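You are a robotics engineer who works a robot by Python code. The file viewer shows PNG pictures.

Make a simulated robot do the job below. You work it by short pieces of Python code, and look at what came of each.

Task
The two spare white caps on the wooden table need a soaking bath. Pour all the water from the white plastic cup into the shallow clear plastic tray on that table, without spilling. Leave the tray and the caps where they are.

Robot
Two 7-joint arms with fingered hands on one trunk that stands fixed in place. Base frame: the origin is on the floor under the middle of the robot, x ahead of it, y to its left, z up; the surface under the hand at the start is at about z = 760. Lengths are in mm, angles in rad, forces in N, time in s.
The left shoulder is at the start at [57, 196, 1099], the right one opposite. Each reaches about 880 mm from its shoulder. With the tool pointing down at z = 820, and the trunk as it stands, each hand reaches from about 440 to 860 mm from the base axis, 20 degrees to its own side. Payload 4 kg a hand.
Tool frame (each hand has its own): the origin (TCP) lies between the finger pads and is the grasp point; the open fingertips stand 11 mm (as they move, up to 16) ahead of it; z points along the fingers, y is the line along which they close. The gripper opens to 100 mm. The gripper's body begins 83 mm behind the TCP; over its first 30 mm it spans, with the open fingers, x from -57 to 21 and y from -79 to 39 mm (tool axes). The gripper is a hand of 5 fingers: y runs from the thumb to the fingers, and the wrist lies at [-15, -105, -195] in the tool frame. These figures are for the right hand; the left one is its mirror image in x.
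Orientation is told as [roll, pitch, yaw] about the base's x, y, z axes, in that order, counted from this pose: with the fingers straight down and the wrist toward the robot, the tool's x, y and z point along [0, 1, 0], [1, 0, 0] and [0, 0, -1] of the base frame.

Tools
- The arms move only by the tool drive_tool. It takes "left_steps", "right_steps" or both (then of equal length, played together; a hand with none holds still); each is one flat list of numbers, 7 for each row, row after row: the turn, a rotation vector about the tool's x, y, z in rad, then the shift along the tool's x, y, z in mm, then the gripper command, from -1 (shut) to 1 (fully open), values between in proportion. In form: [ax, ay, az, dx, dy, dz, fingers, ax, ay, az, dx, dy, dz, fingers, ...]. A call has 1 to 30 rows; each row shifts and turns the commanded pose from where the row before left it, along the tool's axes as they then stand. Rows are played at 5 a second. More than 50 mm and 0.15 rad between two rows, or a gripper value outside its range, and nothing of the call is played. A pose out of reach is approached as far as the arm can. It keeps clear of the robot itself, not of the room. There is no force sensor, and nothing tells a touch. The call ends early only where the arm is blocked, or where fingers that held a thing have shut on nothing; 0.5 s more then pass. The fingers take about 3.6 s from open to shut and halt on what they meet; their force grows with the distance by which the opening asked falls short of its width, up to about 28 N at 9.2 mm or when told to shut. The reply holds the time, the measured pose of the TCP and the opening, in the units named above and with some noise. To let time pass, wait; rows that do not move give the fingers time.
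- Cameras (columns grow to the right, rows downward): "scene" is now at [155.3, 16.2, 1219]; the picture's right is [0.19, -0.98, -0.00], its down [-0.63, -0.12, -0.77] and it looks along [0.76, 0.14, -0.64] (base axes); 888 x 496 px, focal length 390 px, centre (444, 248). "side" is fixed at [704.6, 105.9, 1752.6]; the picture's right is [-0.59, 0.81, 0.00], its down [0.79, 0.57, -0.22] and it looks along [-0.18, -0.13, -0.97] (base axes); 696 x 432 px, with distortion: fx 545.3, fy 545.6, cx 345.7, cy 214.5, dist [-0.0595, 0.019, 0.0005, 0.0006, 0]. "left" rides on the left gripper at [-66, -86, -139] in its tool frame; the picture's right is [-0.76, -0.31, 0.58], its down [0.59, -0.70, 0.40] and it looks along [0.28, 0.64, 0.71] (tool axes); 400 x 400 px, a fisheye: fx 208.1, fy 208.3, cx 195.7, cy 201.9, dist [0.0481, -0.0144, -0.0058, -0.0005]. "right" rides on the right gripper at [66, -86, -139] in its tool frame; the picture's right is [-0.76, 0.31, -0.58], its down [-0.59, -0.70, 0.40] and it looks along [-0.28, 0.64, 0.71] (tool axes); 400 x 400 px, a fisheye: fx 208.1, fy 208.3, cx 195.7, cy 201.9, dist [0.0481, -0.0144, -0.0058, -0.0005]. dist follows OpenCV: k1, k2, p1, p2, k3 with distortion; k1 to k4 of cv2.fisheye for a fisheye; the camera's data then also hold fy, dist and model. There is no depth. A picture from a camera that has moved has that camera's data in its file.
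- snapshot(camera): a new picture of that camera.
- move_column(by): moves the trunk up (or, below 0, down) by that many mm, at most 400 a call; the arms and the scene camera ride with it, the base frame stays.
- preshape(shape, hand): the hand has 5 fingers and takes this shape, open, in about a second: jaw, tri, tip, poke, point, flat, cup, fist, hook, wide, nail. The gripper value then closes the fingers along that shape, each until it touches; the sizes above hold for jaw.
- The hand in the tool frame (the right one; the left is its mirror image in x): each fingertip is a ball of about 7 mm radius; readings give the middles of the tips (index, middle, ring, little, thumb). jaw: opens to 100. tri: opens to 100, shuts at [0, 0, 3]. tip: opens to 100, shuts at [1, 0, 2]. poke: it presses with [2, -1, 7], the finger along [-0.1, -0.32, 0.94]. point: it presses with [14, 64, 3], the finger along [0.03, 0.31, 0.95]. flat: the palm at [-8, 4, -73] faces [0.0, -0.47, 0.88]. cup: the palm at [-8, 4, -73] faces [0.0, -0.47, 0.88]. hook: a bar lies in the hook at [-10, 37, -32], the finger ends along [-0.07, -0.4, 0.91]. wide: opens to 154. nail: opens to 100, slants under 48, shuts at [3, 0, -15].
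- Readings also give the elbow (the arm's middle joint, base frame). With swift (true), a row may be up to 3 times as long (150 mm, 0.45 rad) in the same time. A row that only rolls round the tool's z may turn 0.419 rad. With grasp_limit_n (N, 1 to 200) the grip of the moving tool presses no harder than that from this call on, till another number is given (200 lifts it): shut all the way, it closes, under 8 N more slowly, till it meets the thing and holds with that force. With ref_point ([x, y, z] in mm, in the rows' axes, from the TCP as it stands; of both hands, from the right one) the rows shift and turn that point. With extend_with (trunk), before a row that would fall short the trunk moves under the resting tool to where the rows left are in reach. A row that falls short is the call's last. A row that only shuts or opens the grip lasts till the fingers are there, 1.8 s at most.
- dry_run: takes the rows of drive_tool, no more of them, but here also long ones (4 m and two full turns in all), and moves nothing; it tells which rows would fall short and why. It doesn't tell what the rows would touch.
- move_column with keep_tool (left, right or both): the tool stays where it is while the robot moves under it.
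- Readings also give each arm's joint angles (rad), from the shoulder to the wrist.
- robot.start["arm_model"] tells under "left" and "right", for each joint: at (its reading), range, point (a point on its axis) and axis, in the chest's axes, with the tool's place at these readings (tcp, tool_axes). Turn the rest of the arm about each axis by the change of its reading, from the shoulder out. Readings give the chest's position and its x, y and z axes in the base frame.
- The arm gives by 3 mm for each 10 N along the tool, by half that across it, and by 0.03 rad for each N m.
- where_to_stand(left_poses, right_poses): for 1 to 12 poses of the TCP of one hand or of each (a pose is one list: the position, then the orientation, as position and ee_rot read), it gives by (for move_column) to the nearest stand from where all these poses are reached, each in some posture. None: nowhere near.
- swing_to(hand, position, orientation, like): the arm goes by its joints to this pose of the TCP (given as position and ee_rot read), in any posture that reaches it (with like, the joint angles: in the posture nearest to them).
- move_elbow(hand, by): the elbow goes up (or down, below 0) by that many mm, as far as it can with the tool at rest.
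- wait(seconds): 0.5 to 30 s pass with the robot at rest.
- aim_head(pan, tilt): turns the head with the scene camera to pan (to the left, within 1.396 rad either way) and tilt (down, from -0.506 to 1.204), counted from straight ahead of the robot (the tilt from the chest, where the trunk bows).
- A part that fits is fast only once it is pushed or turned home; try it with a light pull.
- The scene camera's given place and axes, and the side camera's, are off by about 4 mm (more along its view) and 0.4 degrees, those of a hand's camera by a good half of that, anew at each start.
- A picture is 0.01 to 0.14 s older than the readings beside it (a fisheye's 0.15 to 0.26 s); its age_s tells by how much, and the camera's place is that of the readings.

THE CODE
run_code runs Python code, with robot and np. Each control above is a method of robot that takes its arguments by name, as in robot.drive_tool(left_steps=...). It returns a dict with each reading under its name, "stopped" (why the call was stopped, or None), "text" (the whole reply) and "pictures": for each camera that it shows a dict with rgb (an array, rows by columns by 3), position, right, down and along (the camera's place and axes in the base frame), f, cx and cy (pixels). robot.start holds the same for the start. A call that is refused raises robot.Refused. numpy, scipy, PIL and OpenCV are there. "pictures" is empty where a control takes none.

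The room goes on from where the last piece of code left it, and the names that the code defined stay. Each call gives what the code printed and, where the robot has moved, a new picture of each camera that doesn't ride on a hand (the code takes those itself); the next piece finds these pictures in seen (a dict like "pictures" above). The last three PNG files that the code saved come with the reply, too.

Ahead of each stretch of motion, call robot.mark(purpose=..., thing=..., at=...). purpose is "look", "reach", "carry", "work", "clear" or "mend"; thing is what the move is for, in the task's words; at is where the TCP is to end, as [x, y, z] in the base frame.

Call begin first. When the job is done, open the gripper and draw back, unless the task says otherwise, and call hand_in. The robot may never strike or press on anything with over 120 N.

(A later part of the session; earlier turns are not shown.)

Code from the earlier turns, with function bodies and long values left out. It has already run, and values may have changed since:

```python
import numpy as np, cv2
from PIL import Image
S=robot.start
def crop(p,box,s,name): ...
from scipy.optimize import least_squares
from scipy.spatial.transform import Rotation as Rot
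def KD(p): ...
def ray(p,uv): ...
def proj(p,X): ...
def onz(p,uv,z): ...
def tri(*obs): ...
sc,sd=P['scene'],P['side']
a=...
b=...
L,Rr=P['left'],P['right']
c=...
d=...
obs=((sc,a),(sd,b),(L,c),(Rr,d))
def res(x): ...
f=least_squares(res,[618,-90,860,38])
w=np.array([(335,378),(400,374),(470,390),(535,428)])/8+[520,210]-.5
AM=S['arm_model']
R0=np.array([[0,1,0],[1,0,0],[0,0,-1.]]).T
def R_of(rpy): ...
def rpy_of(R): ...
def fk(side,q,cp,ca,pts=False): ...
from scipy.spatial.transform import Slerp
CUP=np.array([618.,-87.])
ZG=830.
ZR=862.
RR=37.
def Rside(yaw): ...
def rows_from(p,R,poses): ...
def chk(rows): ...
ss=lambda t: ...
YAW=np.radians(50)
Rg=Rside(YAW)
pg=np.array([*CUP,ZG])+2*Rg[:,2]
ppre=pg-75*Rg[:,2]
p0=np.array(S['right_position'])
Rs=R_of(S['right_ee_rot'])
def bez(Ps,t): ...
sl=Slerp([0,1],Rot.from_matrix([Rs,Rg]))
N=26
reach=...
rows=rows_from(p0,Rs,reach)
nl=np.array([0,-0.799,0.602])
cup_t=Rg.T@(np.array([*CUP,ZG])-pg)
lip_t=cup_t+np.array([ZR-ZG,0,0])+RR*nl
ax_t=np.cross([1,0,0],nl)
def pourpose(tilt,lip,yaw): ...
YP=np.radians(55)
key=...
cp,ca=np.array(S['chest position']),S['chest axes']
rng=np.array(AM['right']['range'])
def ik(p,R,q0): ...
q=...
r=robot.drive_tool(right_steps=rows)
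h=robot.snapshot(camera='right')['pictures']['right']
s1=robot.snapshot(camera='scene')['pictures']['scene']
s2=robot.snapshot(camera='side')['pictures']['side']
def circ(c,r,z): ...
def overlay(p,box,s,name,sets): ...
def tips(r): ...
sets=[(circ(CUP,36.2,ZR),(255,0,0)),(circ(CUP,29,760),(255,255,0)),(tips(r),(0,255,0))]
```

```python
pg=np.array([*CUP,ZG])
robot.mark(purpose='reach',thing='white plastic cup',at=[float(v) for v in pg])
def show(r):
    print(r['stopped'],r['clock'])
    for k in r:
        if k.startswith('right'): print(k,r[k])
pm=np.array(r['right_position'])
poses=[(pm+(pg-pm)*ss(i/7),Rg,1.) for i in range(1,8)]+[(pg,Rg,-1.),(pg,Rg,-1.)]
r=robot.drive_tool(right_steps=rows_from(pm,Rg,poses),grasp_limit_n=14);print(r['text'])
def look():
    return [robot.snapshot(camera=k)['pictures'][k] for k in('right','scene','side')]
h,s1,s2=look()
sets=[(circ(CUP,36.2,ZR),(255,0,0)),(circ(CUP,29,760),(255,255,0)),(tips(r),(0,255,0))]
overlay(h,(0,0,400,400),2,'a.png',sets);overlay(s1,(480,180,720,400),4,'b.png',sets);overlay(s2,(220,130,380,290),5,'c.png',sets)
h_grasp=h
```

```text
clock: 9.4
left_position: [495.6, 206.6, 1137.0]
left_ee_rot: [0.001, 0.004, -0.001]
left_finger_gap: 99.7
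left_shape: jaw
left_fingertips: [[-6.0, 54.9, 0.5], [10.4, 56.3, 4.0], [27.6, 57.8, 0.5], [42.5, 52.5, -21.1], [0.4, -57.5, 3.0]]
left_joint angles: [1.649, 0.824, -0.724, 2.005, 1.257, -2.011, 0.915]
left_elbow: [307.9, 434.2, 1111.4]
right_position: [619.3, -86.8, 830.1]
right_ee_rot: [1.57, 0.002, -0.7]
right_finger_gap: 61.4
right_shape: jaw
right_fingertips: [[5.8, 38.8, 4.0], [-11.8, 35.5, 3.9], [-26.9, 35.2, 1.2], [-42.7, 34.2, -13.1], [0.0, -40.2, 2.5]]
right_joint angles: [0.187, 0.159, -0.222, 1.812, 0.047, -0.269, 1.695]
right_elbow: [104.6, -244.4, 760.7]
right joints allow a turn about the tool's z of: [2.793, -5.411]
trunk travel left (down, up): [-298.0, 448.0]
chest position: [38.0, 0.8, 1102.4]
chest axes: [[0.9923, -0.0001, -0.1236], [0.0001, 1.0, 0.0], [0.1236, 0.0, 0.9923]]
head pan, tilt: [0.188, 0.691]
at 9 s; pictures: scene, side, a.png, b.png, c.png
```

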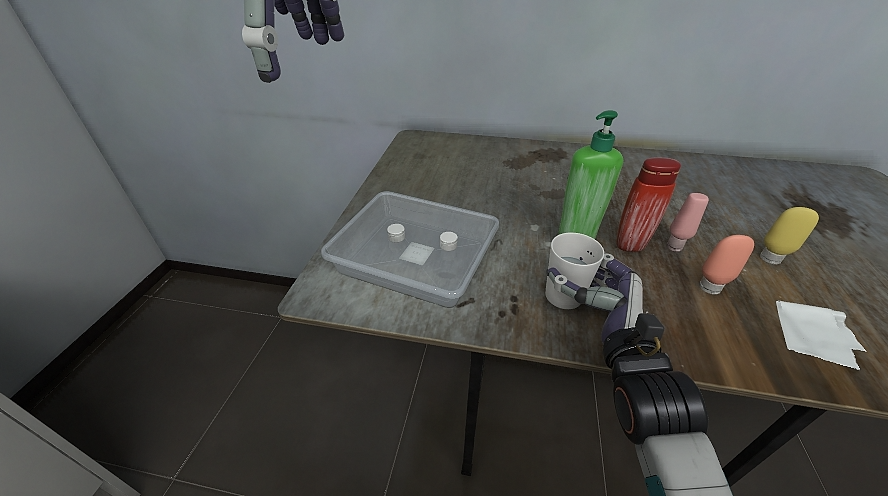

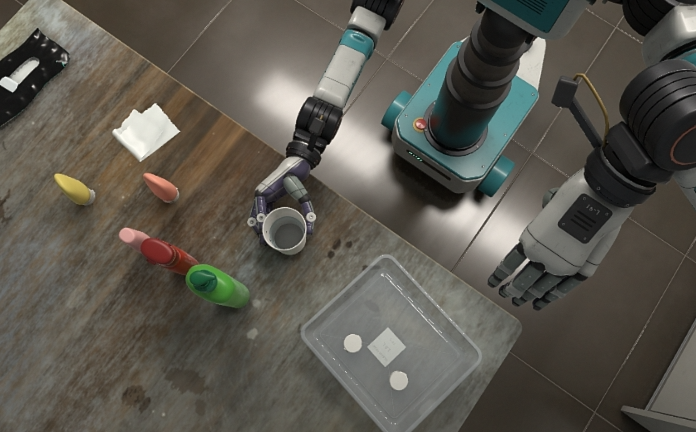

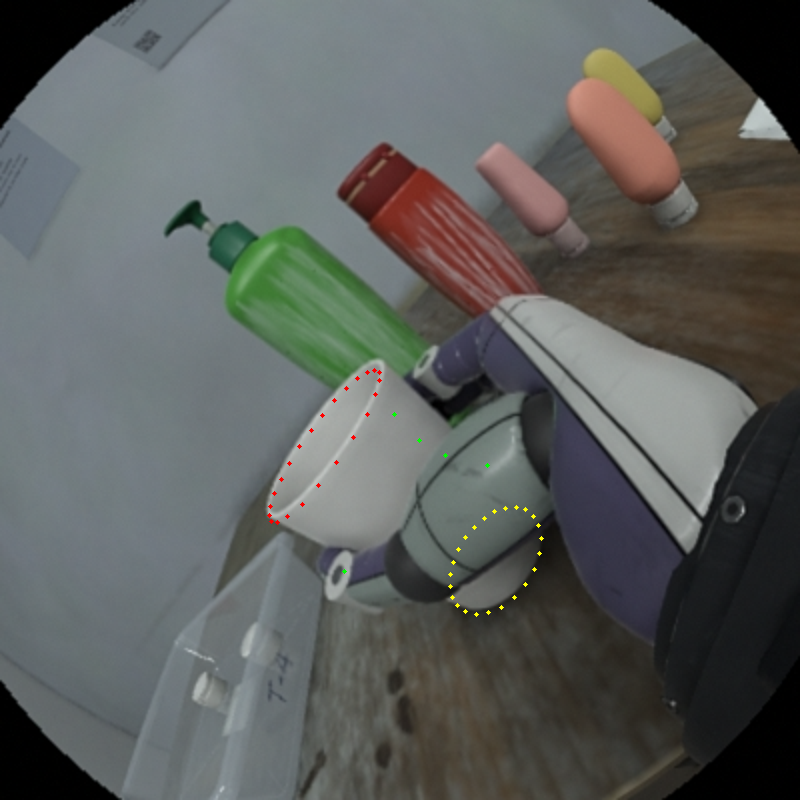

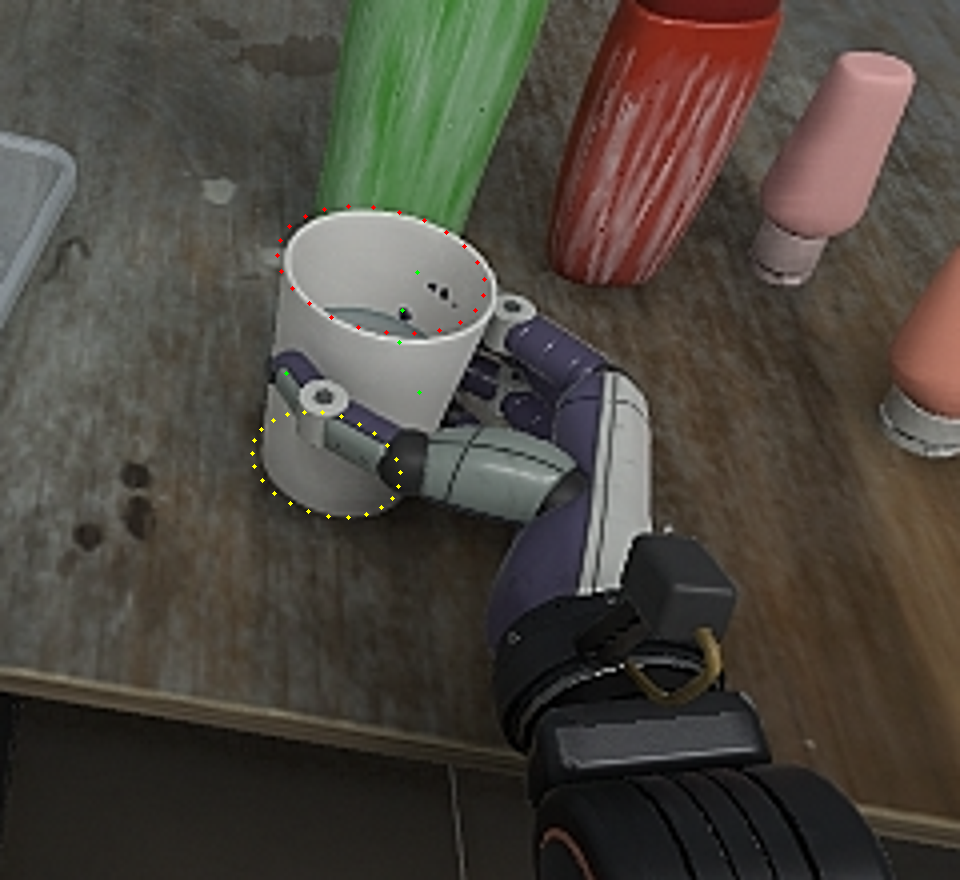

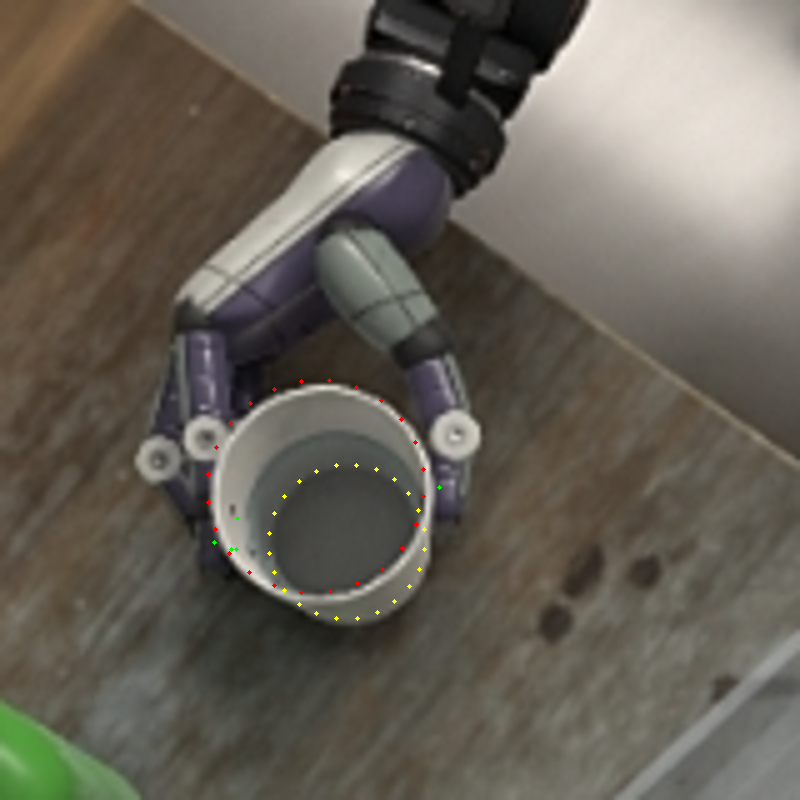

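```python
print('far right',tri((sd,(302.5,332)),(h,(143,267))), 'far left',tri((sc,(384.5,192.5)),(L,(216,200)),(h,(89,319))))
from scipy.interpolate import PchipInterpolator as PC
TC=np.array([[543,71],[740,31],[791,265],[591,308]],float); ZT=810
rimpts=np.array([[*(TC[i]+(TC[(i+1)%4]-TC[i])*t),ZT] for i in range(4) for t in np.linspace(0,1,50)])
cappts=np.vstack([circ((708,217),16,787),circ((702,116),16,787)])
cup_t=np.zeros(3);lip_t=np.array([33,0,0])+RR*nl
cuppts=np.array([[x,(28.5+(x+70)*8.5/103)*np.cos(t),(28.5+(x+70)*8.5/103)*np.sin(t)] for x in np.linspace(-70,33,12) for t in np.linspace(0,6.28,30)])
wa=np.array([0,.602,.799]);W=np.array([-15,-105,-195.])
sph=[(t,10) for t in r['right_fingertips']]+[([0,-52,-20],14),([5,-50,-50],15),([5,-35,-90],22),([-48,45,-45],12),([-45,20,-85],14),([-40,-20,-110],20),([66,-86,-139],25),(W+wa*60,36),(W+wa*20,42),(W,42),(W-wa*55,58)]
def clear(p,R):
    C=cuppts@R.T+p
    d=lambda A,B:np.linalg.norm(A[:,None]-B[None],axis=2).min()
    return round(d(C,rimpts)),round(d(C,cappts)),round(min(d((R@np.array(c,float)+p)[None],rimpts)-rad for c,rad in sph)),round(C[:,2].min())
YP=np.radians(57)
lipz=PC([25,50,70,90,120],[908,868,843,826,824])
lipy=PC([25,50,70,90,120],[150,162,164,165,165])
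def pp(t): return pourpose(t,[654,float(lipy(t)),float(lipz(t))],YP)
for t in range(25,125,5):
    p,R=pp(min(t,120));print(t,p.round(),clear(p,R))
pA,RA=pp(25)
pm=np.array(r['right_position']);Rm=R_of(r['right_ee_rot']); p_grasp=pm.copy()
N=20;carry=[]
for i in range(1,N+1):
    u=ss(i/N)
    p=bez([pm,pm+[0,0,105],pm+[10,70,85],pA],u)
    R=Rside(YAW+(YP-YAW)*ss((u-.2)/.8))@Rot.from_rotvec(ax_t*np.radians(25)*ss((i/N-.55)/.45)).as_matrix()
    carry.append((p,R,-1.));print(i,p.round(),clear(p,R))
rows=rows_from(pm,Rm,carry);print(chk(rows));print(robot.dry_run(right_steps=rows_from(pm,Rm,carry+[(*pp(t),-1) for t in(50,70,90,120)]))['text'])
```

```text
far right (array([739.9,  36.5, 809.2]), [3.7, 3.7]) far left (array([784.1, 260.1, 812.7]), [3.9, 3.9, 0.7])
25 [670. 105. 894.] (27, 33, 54, 818)
30 [671. 108. 889.] (25, 29, 54, 814)
35 [671. 110. 885.] (23, 27, 55, 811)
40 [671. 112. 881.] (22, 26, 56, 809)
45 [671. 114. 878.] (21, 26, 56, 809)
50 [671. 116. 875.] (20, 28, 55, 808)
55 [671. 117. 873.] (19, 31, 54, 809)
60 [670. 119. 870.] (19, 33, 53, 811)
65 [670. 121. 868.] (19, 35, 53, 813)
70 [669. 123. 867.] (20, 37, 52, 816)
75 [668. 125. 865.] (22, 39, 52, 819)
80 [667. 128. 863.] (25, 40, 50, 823)
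85 [666. 131. 862.] (28, 42, 48, 828)
90 [665. 134. 863.] (34, 45, 47, 826)
95 [664. 137. 865.] (41, 48, 48, 826)
100 [663. 141. 867.] (49, 52, 48, 825)
105 [662. 144. 869.] (58, 54, 48, 825)
110 [660. 148. 870.] (66, 57, 48, 824)
115 [659. 152. 872.] (66, 58, 48, 824)
120 [657. 156. 873.] (65, 57, 48, 824)
1 [619. -87. 832.] (107, 172, 110, 762)
2 [619. -87. 839.] (107, 173, 111, 769)
3 [619. -86. 848.] (107, 173, 113, 778)
4 [620. -85. 859.] (107, 172, 116, 789)
5 [620. -82. 871.] (105, 170, 118, 801)
6 [621. -77. 882.] (101, 167, 120, 812)
7 [622. -71. 892.] (95, 162, 121, 822)
8 [624. -62. 900.] (88, 156, 119, 830)
9 [626. -50. 906.] (78, 147, 116, 836)
10 [629. -37. 909.] (67, 135, 110, 839)
11 [633. -21. 911.] (53, 121, 103, 841)
12 [638.  -3. 910.] (40, 106, 90, 840)
13 [643.  15. 909.] (29, 91, 75, 837)
14 [648.  34. 906.] (23, 76, 63, 833)
15 [653.  52. 903.] (21, 62, 54, 829)
16 [658.  69. 900.] (20, 50, 49, 825)
17 [663.  84. 898.] (21, 42, 48, 822)
18 [667.  95. 896.] (23, 36, 50, 820)
19 [669. 103. 894.] (26, 34, 53, 819)
20 [670. 105. 894.] (27, 33, 54, 818)
(20, np.float64(0.073), np.float64(19.7))
every row is in reach
right fingertips at the last pose, as now bent (base frame): [[674.0, 183.0, 895.0], [677.0, 167.0, 901.0], [679.0, 154.0, 910.0], [672.0, 140.0, 925.0], [641.0, 132.0, 844.0]]
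at 9 s; pictures: scene, side
```

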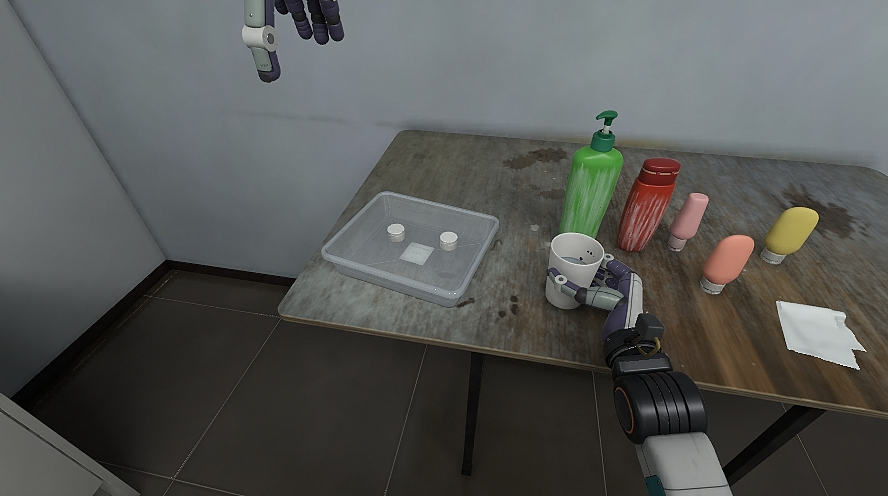

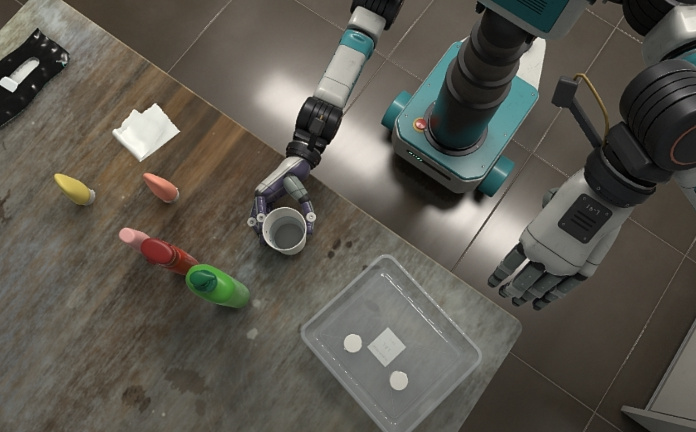

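```python
carry=[]
for i in range(1,N+1):
    u=ss(i/N)
    p=bez([pm,pm+[0,0,100],pm+[15,90,105],pA],u)
    R=Rside(YAW+(YP-YAW)*ss((u-.2)/.8))@Rot.from_rotvec(ax_t*np.radians(25)*ss((i/N-.55)/.45)).as_matrix()
    carry.append((p,R,-1.))
robot.mark(purpose='carry',thing='white plastic cup',at=[float(v) for v in pA])
r=robot.drive_tool(right_steps=rows_from(pm,Rm,carry));show(r);print(pA,rpy_of(RA))
h,s1,s2=look()
def cupsets(r):
    p=np.array(r['right_position']);R=R_of(r['right_ee_rot'])
    return [(cuppts[-30:]@R.T+p,(255,0,0)),(cuppts[:30]@R.T+p,(255,255,0)),(np.array([[*(R@lip_t+p)[:2],762]]),(0,255,255))]
def views(r):
    global h,s1,s2
    h,s1,s2=look();sets=cupsets(r)
    overlay(h,(0,0,400,400),2,'a.png',sets);overlay(s1,(300,130,560,330),4,'b.png',sets);overlay(s2,(280,235,500,432),4,'c.png',sets)
views(r)
```

```text
None 14.4
right_position [667.6, 104.6, 893.2]
right_ee_rot [1.296, -0.346, -0.528]
right_finger_gap 60.1
right_shape jaw
right_fingertips [[5.8, 38.8, 4.0], [-11.3, 35.5, 3.3], [-27.6, 35.0, 1.3], [-43.6, 32.9, -13.6], [0.5, -39.5, 3.5]]
right_joint angles [0.552, -0.021, -0.557, 1.604, -0.374, -0.478, 1.676]
right_elbow [223.9, -172.4, 800.0]
right joints allow a turn about the tool's z of [0.873, -5.411]
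[670.24771212 105.36972049 893.74335078] [ 1.2971081  -0.34443324 -0.52806318]
at 14 s; pictures: scene, side, a.png, b.png, c.png
```

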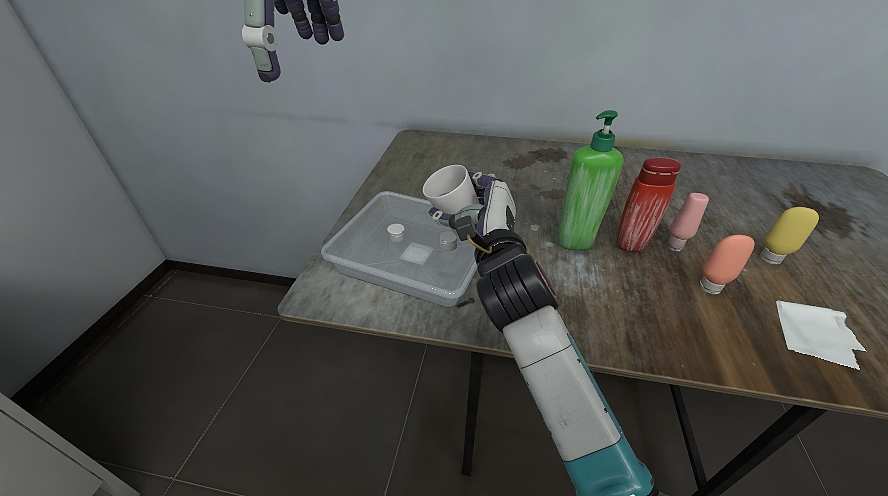

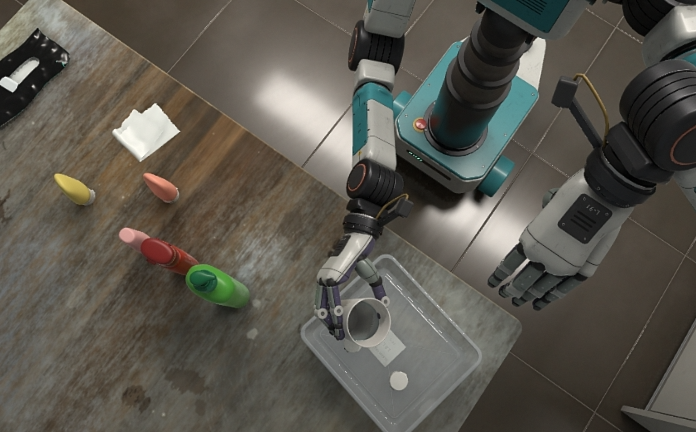

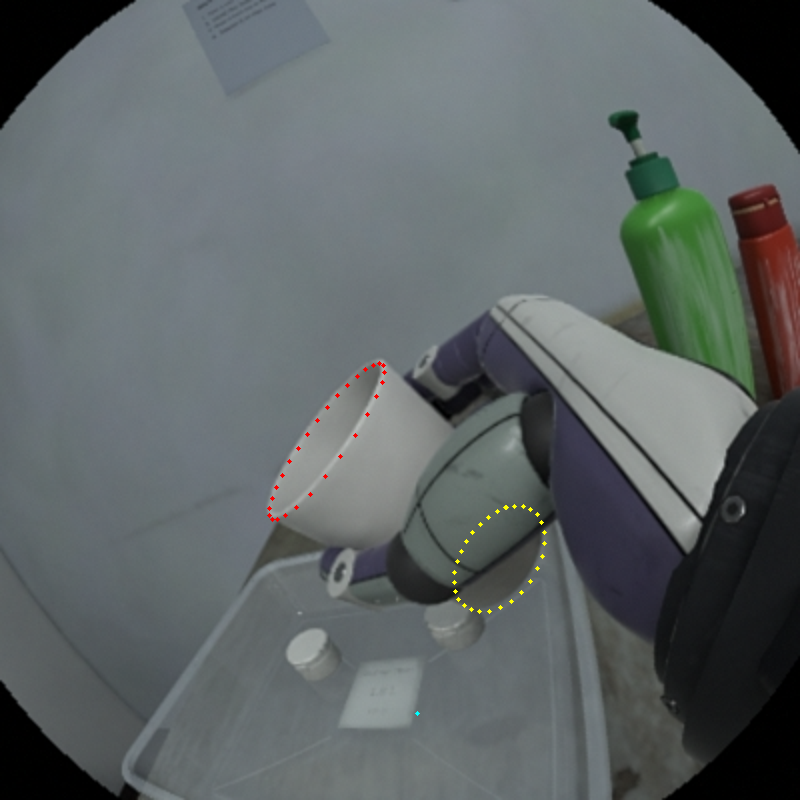

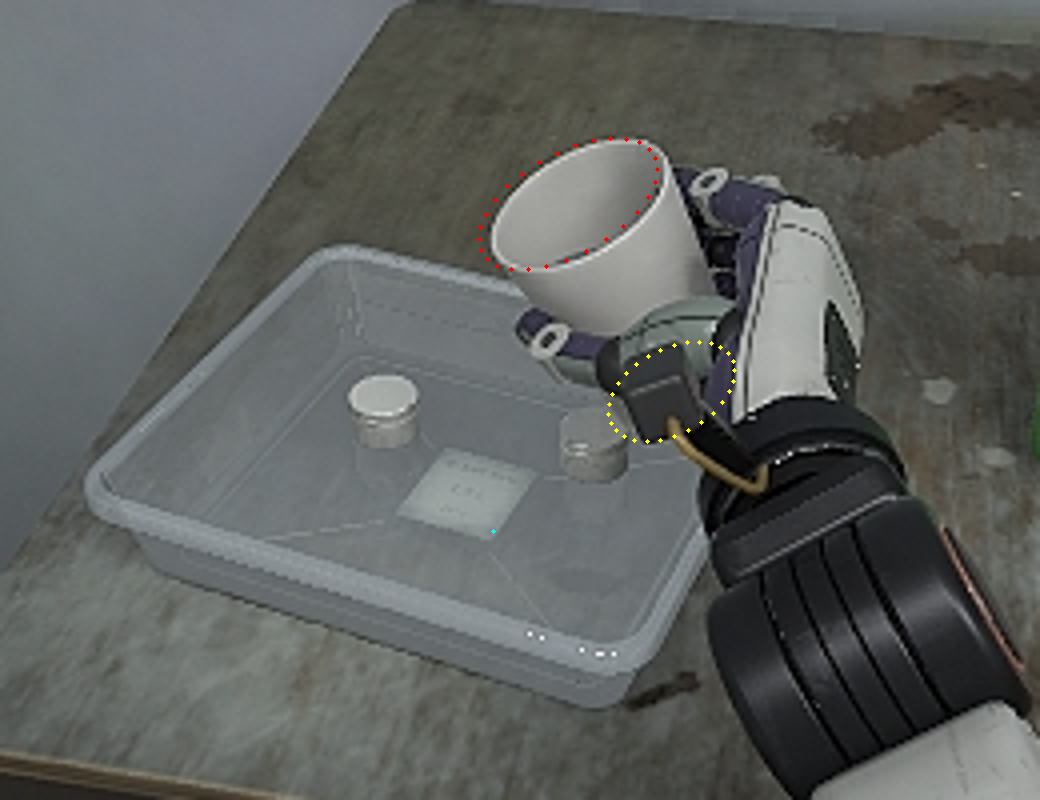

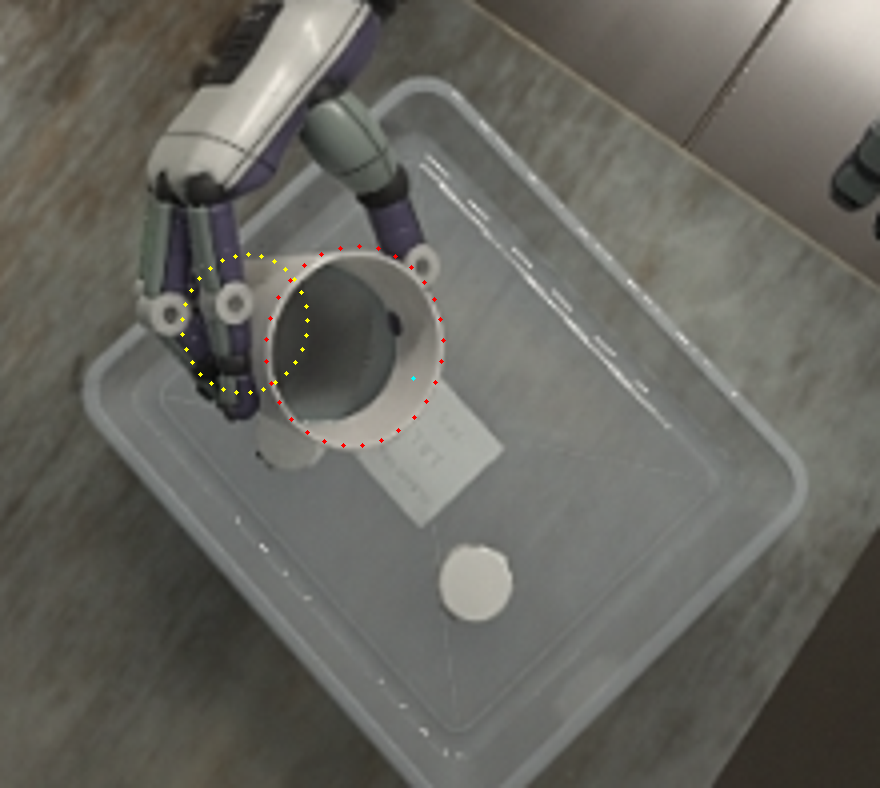

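```python
tilt=PC([0,2,7,10,30,36,42,45],[25,29,46,52,82,94,115,120])
ts=[float(tilt(i)) for i in range(1,46)]
pour=[(*pp(t),-1.) for t in ts]
robot.mark(purpose='work',thing='pour the water from the white plastic cup into the clear plastic tray',at=[float(v) for v in pour[-1][0]])
r1=robot.drive_tool(right_steps=rows_from(pA,RA,pour[:30]));show(r1)
if r1['stopped'] is None and np.linalg.norm(np.array(r1['right_position'])-pour[29][0])<8 and r1['right_finger_gap']>55:
    r=robot.drive_tool(right_steps=rows_from(*pour[29][:2],pour[30:]+[pour[-1]]*8));show(r)
else: r=r1
views(r)
print(r1['pictures'].keys())
if 'scene' in r1['pictures']:
    A=Image.open('b.png');overlay(r1['pictures']['scene'],(300,130,560,330),4,'b.png',[]);B=Image.open('b.png')
    im=Image.new('RGB',(1040,1600));im.paste(B,(0,0));overlay(s1,(300,130,560,330),4,'b.png',[]);im.paste(Image.open('b.png'),(0,800));im.save('b.png')
```

```text
None 20.8
right_position [665.0, 128.0, 863.7]
right_ee_rot [0.226, -0.91, 0.168]
right_finger_gap 57.0
right_shape jaw
right_fingertips [[5.0, 37.3, 4.1], [-11.8, 34.7, 3.7], [-27.6, 35.0, 1.3], [-43.3, 31.7, -12.1], [1.5, -40.0, 4.5]]
right_joint angles [0.728, 0.096, -0.885, 1.56, -0.62, -0.646, 1.206]
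right_elbow [270.8, -205.5, 828.6]
right joints allow a turn about the tool's z of [0.873, -5.76]
None 25.5
right_position [656.2, 155.0, 873.9]
right_ee_rot [-0.76, -0.762, 0.931]
right_finger_gap 57.0
right_shape jaw
right_fingertips [[5.0, 37.3, 4.1], [-11.8, 34.7, 3.7], [-27.6, 35.0, 1.3], [-43.3, 31.7, -12.1], [1.5, -40.0, 4.5]]
right_joint angles [0.909, 0.087, -1.141, 1.538, -0.621, -0.853, 0.759]
right_elbow [310.2, -199.6, 864.6]
right joints allow a turn about the tool's z of [1.222, -3.142]
dict_keys([])
at 26 s; pictures: scene, side, a.png, b.png, c.png
```

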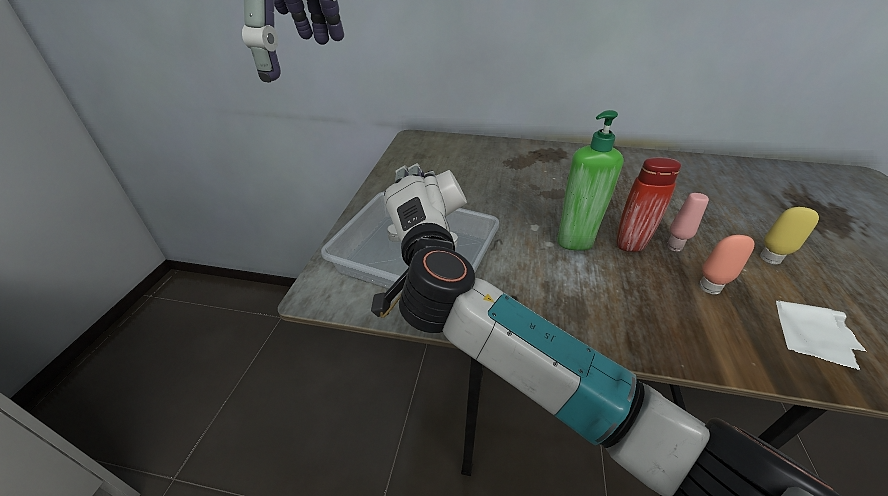

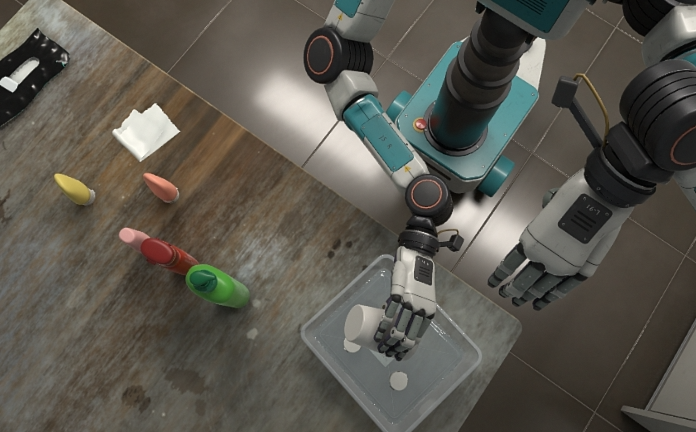

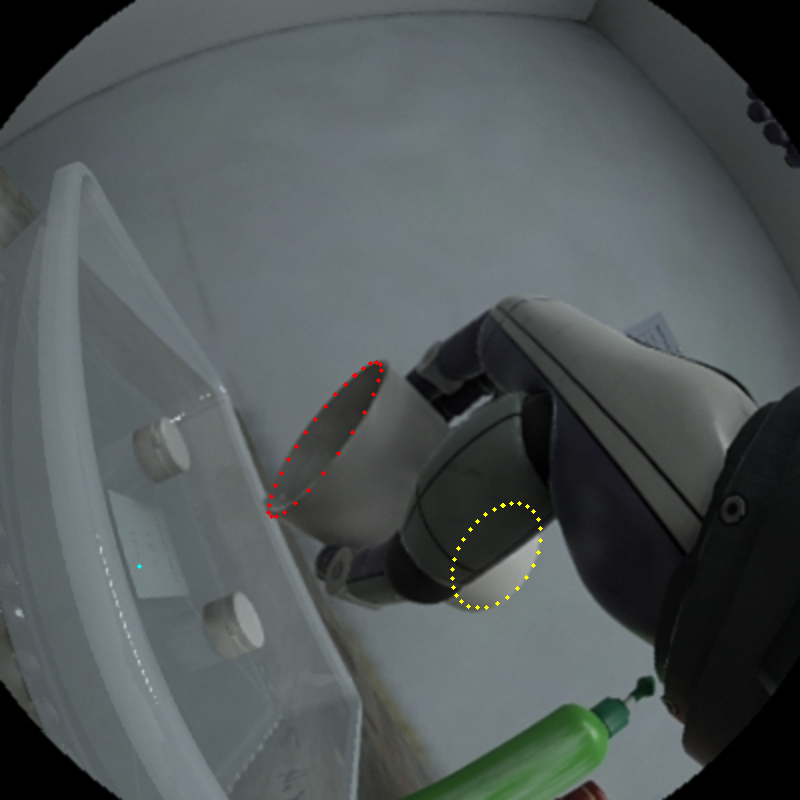

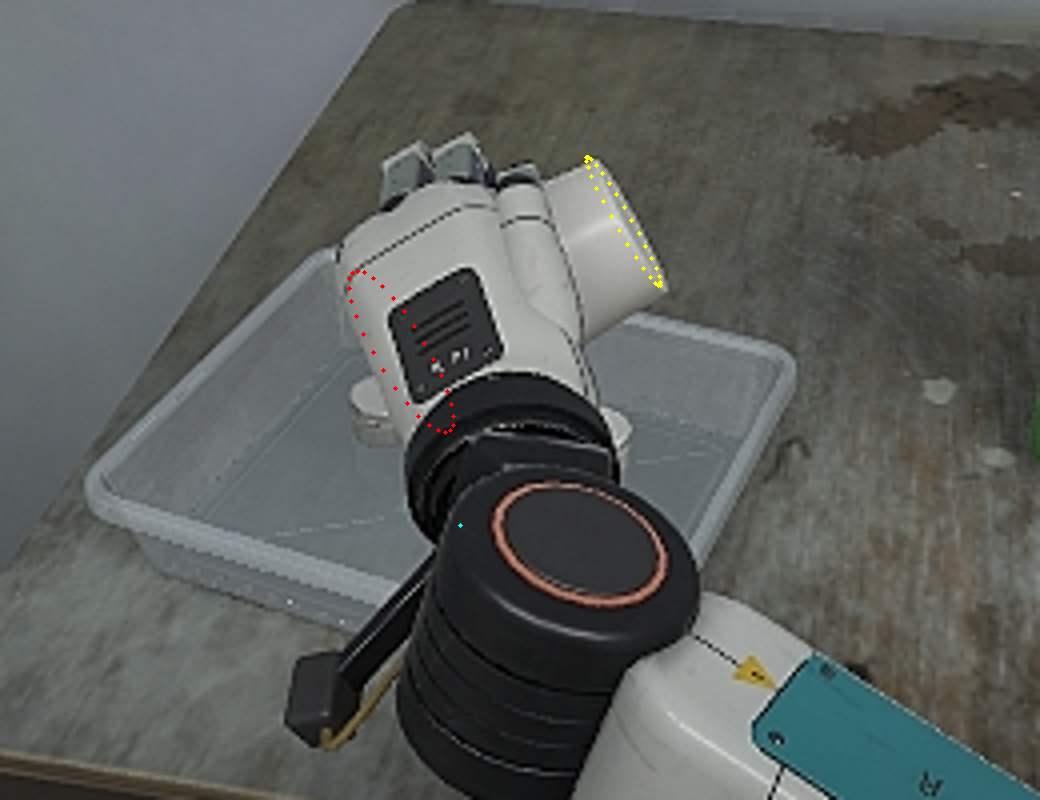

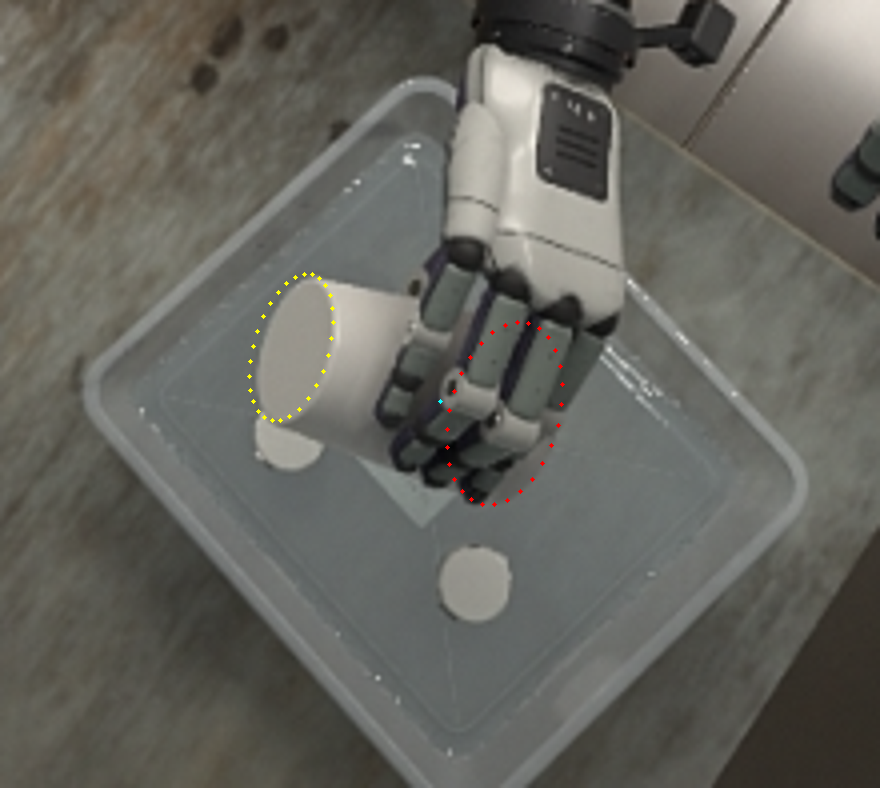

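```python
pB,RB=pour[-1][:2]
off=np.array(r['right_position'])-pB
home=np.array([*CUP,ZG])+[1.3,0.5,0]
pH=home+[0,0,8]
tl=PC([0,2,14,18,20,30],[120,111,20,2,0,0])
pos=PC([0,4,10,14,18,22,25,28,30],[pB,[660,146,882],[664,116,904],[658,78,914],[642,8,914],[625,-64,899],[620,-85,872],[*pH[:2],846],pH])
back=[]
for i in range(1,31):
    R=Rside(YP+(YAW-YP)*ss((i-10)/14))@Rot.from_rotvec(ax_t*np.radians(float(tl(i)))).as_matrix()
    back.append((pos(i),R,-1.))
rows=rows_from(pB,RB,back);c_=chk(rows);cl=np.array([clear(p,R) for p,R,g in back]);print(c_,cl.min(0))
dr=robot.dry_run(right_steps=rows)['text'];print(dr)
if c_[1]<.15 and cl[:,:3].min()>15 and dr.startswith('every row'):
    robot.mark(purpose='carry',thing='white plastic cup',at=[float(v) for v in home])
    r=robot.drive_tool(right_steps=rows);show(r)
    h,s1,s2=look();sets=cupsets(r)[:2]
    overlay(h,(0,0,400,400),2,'a.png',sets);overlay(s1,(480,180,720,400),4,'b.png',sets);overlay(s2,(220,130,380,290),5,'c.png',sets)
```

```text
(30, np.float64(0.151), np.float64(21.4)) [ 31  53  50 768]
every row is in reach
right fingertips at the last pose, as now bent (base frame): [[650.0, -108.0, 843.0], [647.0, -106.0, 827.0], [646.0, -108.0, 810.0], [634.0, -116.0, 795.0], [590.0, -58.0, 839.0]]
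at 26 s; pictures: scene, side
```

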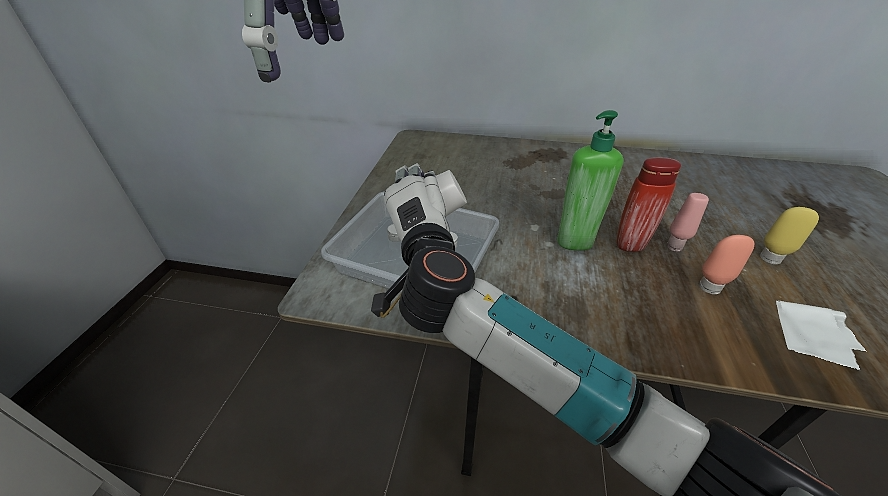

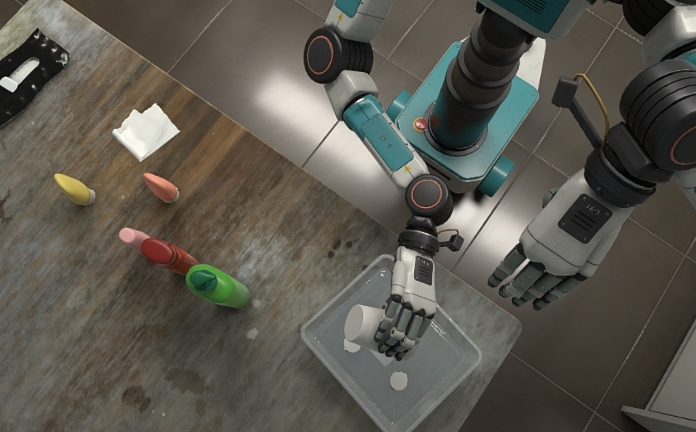

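```python
tl=PC([0,2,8,14,18,20,30],[120,111,66,21,2,0,0])
back=[]
for i in range(1,31):
    R=Rside(YP+(YAW-YP)*ss((i-10)/14))@Rot.from_rotvec(ax_t*np.radians(float(tl(i)))).as_matrix()
    back.append((pos(i),R,-1.))
rows=rows_from(pB,RB,back);c_=chk(rows);cl=np.array([clear(p,R) for p,R,g in back]);print(c_,cl.min(0))
if c_[1]<.15 and cl[:,:3].min()>15:
    robot.mark(purpose='carry',thing='white plastic cup',at=[float(v) for v in home])
    r=robot.drive_tool(right_steps=rows);show(r)
    h,s1,s2=look();sets=cupsets(r)[:2]
    overlay(h,(0,0,400,400),2,'a.png',sets);overlay(s1,(480,180,720,400),4,'b.png',sets);overlay(s2,(220,130,380,290),5,'c.png',[])
```

```text
(30, np.float64(0.142), np.float64(21.4)) [ 31  54  50 768]
None 31.8
right_position [617.8, -86.3, 837.7]
right_ee_rot [1.569, -0.001, -0.695]
right_finger_gap 57.0
right_shape jaw
right_fingertips [[5.0, 37.3, 4.1], [-11.8, 34.7, 3.7], [-27.6, 35.0, 1.3], [-43.3, 31.7, -12.1], [1.5, -40.0, 4.5]]
right_joint angles [0.199, 0.197, -0.253, 1.831, -0.04, -0.288, 1.819]
right_elbow [111.6, -256.2, 763.5]
right joints allow a turn about the tool's z of [2.618, -5.411]
at 32 s; pictures: scene, side, a.png, b.png, c.png
```

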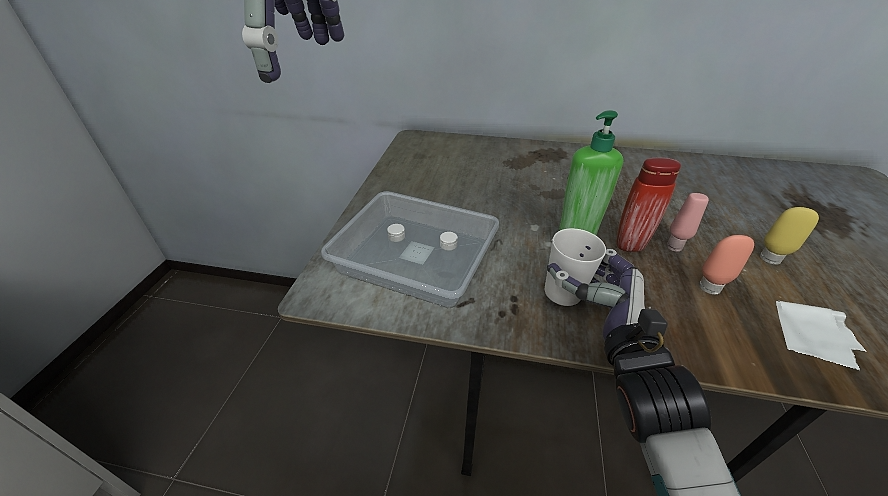

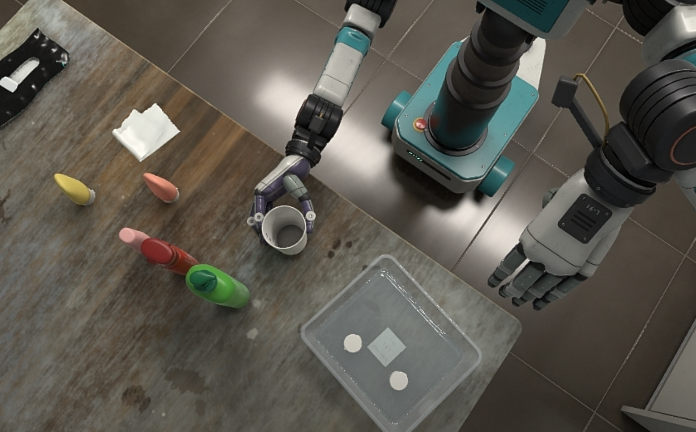

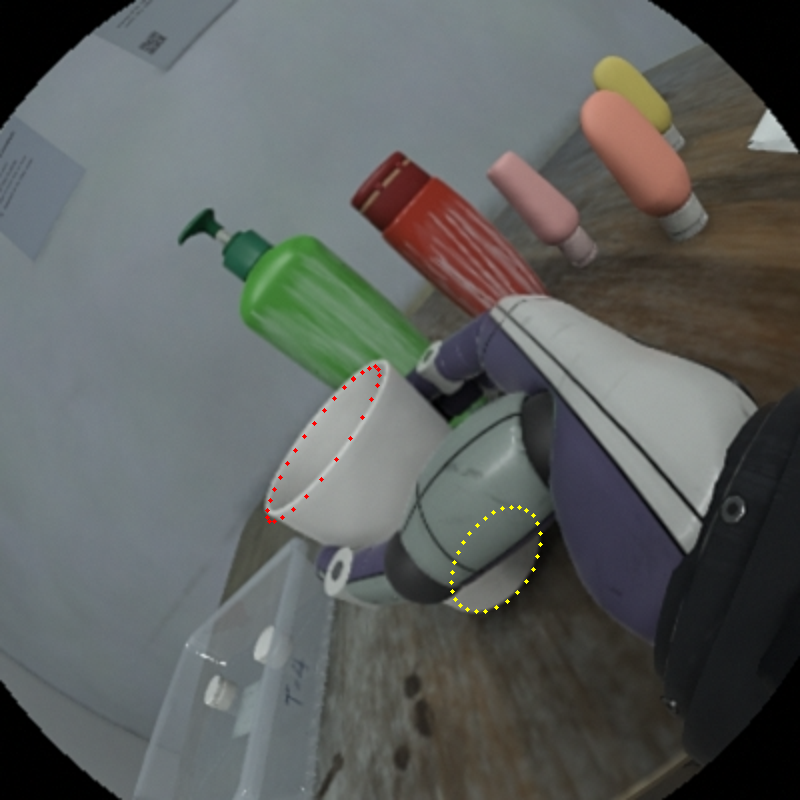

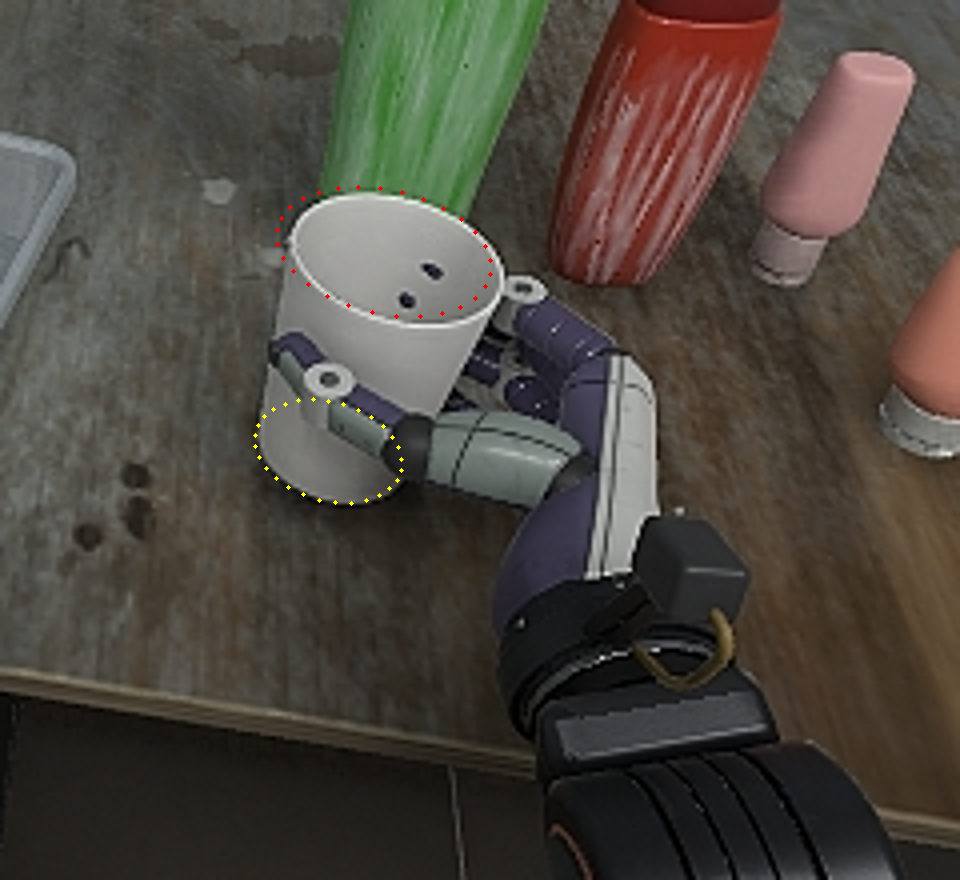

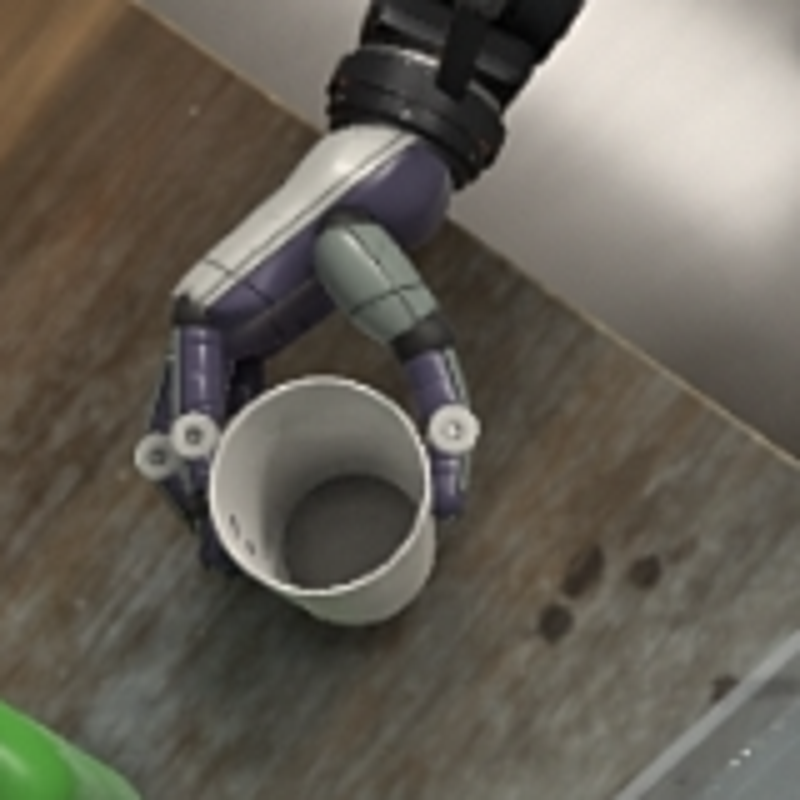

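```python
pD=pH-[0,0,8]
r=robot.drive_tool(right_steps=rows_from(pH,Rg,[(pH-[0,0,z],Rg,-1.) for z in(3,6,8)]));show(r)
pE=pD-115*Rg[:,2]+[0,0,90]
robot.mark(purpose='clear',thing='white plastic cup',at=[float(v) for v in pE])
r=robot.drive_tool(right_steps=[0,0,0,0,0,0,1.]);show(r)
if r['right_finger_gap']>92:
    out=[(bez([pD,pD-70*Rg[:,2]+[0,0,3],pD-105*Rg[:,2]+[0,0,25],pE],ss(i/11)),Rg,1.) for i in range(1,12)]
    r=robot.drive_tool(right_steps=rows_from(pD,Rg,out));show(r)
h,s1,s2=look()
def pair(a,b,box,s,name):
    ims=[Image.fromarray(p['rgb']).crop(box).resize(((box[2]-box[0])*s,(box[3]-box[1])*s),Image.BICUBIC) for p in(a,b)]
    im=Image.new('RGB',(ims[0].width,2*ims[0].height));im.paste(ims[0],(0,0));im.paste(ims[1],(0,ims[0].height));im.save(name)
pair(sc,s1,(270,170,640,360),3,'a.png');pair(sd,s2,(230,190,540,432),3,'b.png')
pair(L,robot.snapshot(camera='left')['pictures']['left'],(200,120,400,290),4,'c.png')
```

```text
None 32.9
right_position [616.3, -87.0, 830.2]
right_ee_rot [1.569, -0.001, -0.695]
right_finger_gap 57.0
right_shape jaw
right_fingertips [[5.0, 37.3, 4.1], [-11.8, 34.7, 3.7], [-27.6, 35.0, 1.3], [-43.3, 31.7, -12.1], [1.5, -40.0, 4.5]]
right_joint angles [0.194, 0.195, -0.251, 1.812, -0.04, -0.264, 1.817]
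right_elbow [111.4, -256.1, 765.6]
right joints allow a turn about the tool's z of [2.793, -5.411]
None 34.5
right_position [616.4, -86.9, 830.4]
right_ee_rot [1.569, -0.001, -0.693]
right_finger_gap 99.8
right_shape jaw
right_fingertips [[5.9, 56.2, 0.1], [-10.7, 57.4, 4.0], [-28.4, 56.5, 0.0], [-42.7, 53.1, -21.0], [-0.5, -58.1, 3.7]]
right_joint angles [0.194, 0.195, -0.251, 1.812, -0.04, -0.265, 1.817]
right_elbow [111.4, -256.1, 765.6]
right joints allow a turn about the tool's z of [2.793, -5.411]
None 37.3
right_position [542.5, -174.6, 920.3]
right_ee_rot [1.569, -0.001, -0.693]
right_finger_gap 99.8
right_shape jaw
right_fingertips [[5.9, 56.2, 0.1], [-10.7, 57.4, 4.0], [-28.4, 56.5, 0.0], [-42.7, 53.1, -21.0], [-0.5, -58.1, 3.7]]
right_joint angles [0.026, 0.517, -0.094, 2.229, 0.134, -0.463, 1.953]
right_elbow [56.3, -364.0, 798.0]
right joints allow a turn about the tool's z of [2.094, -6.283]
at 37 s; pictures: scene, side, a.png, b.png, c.png
```

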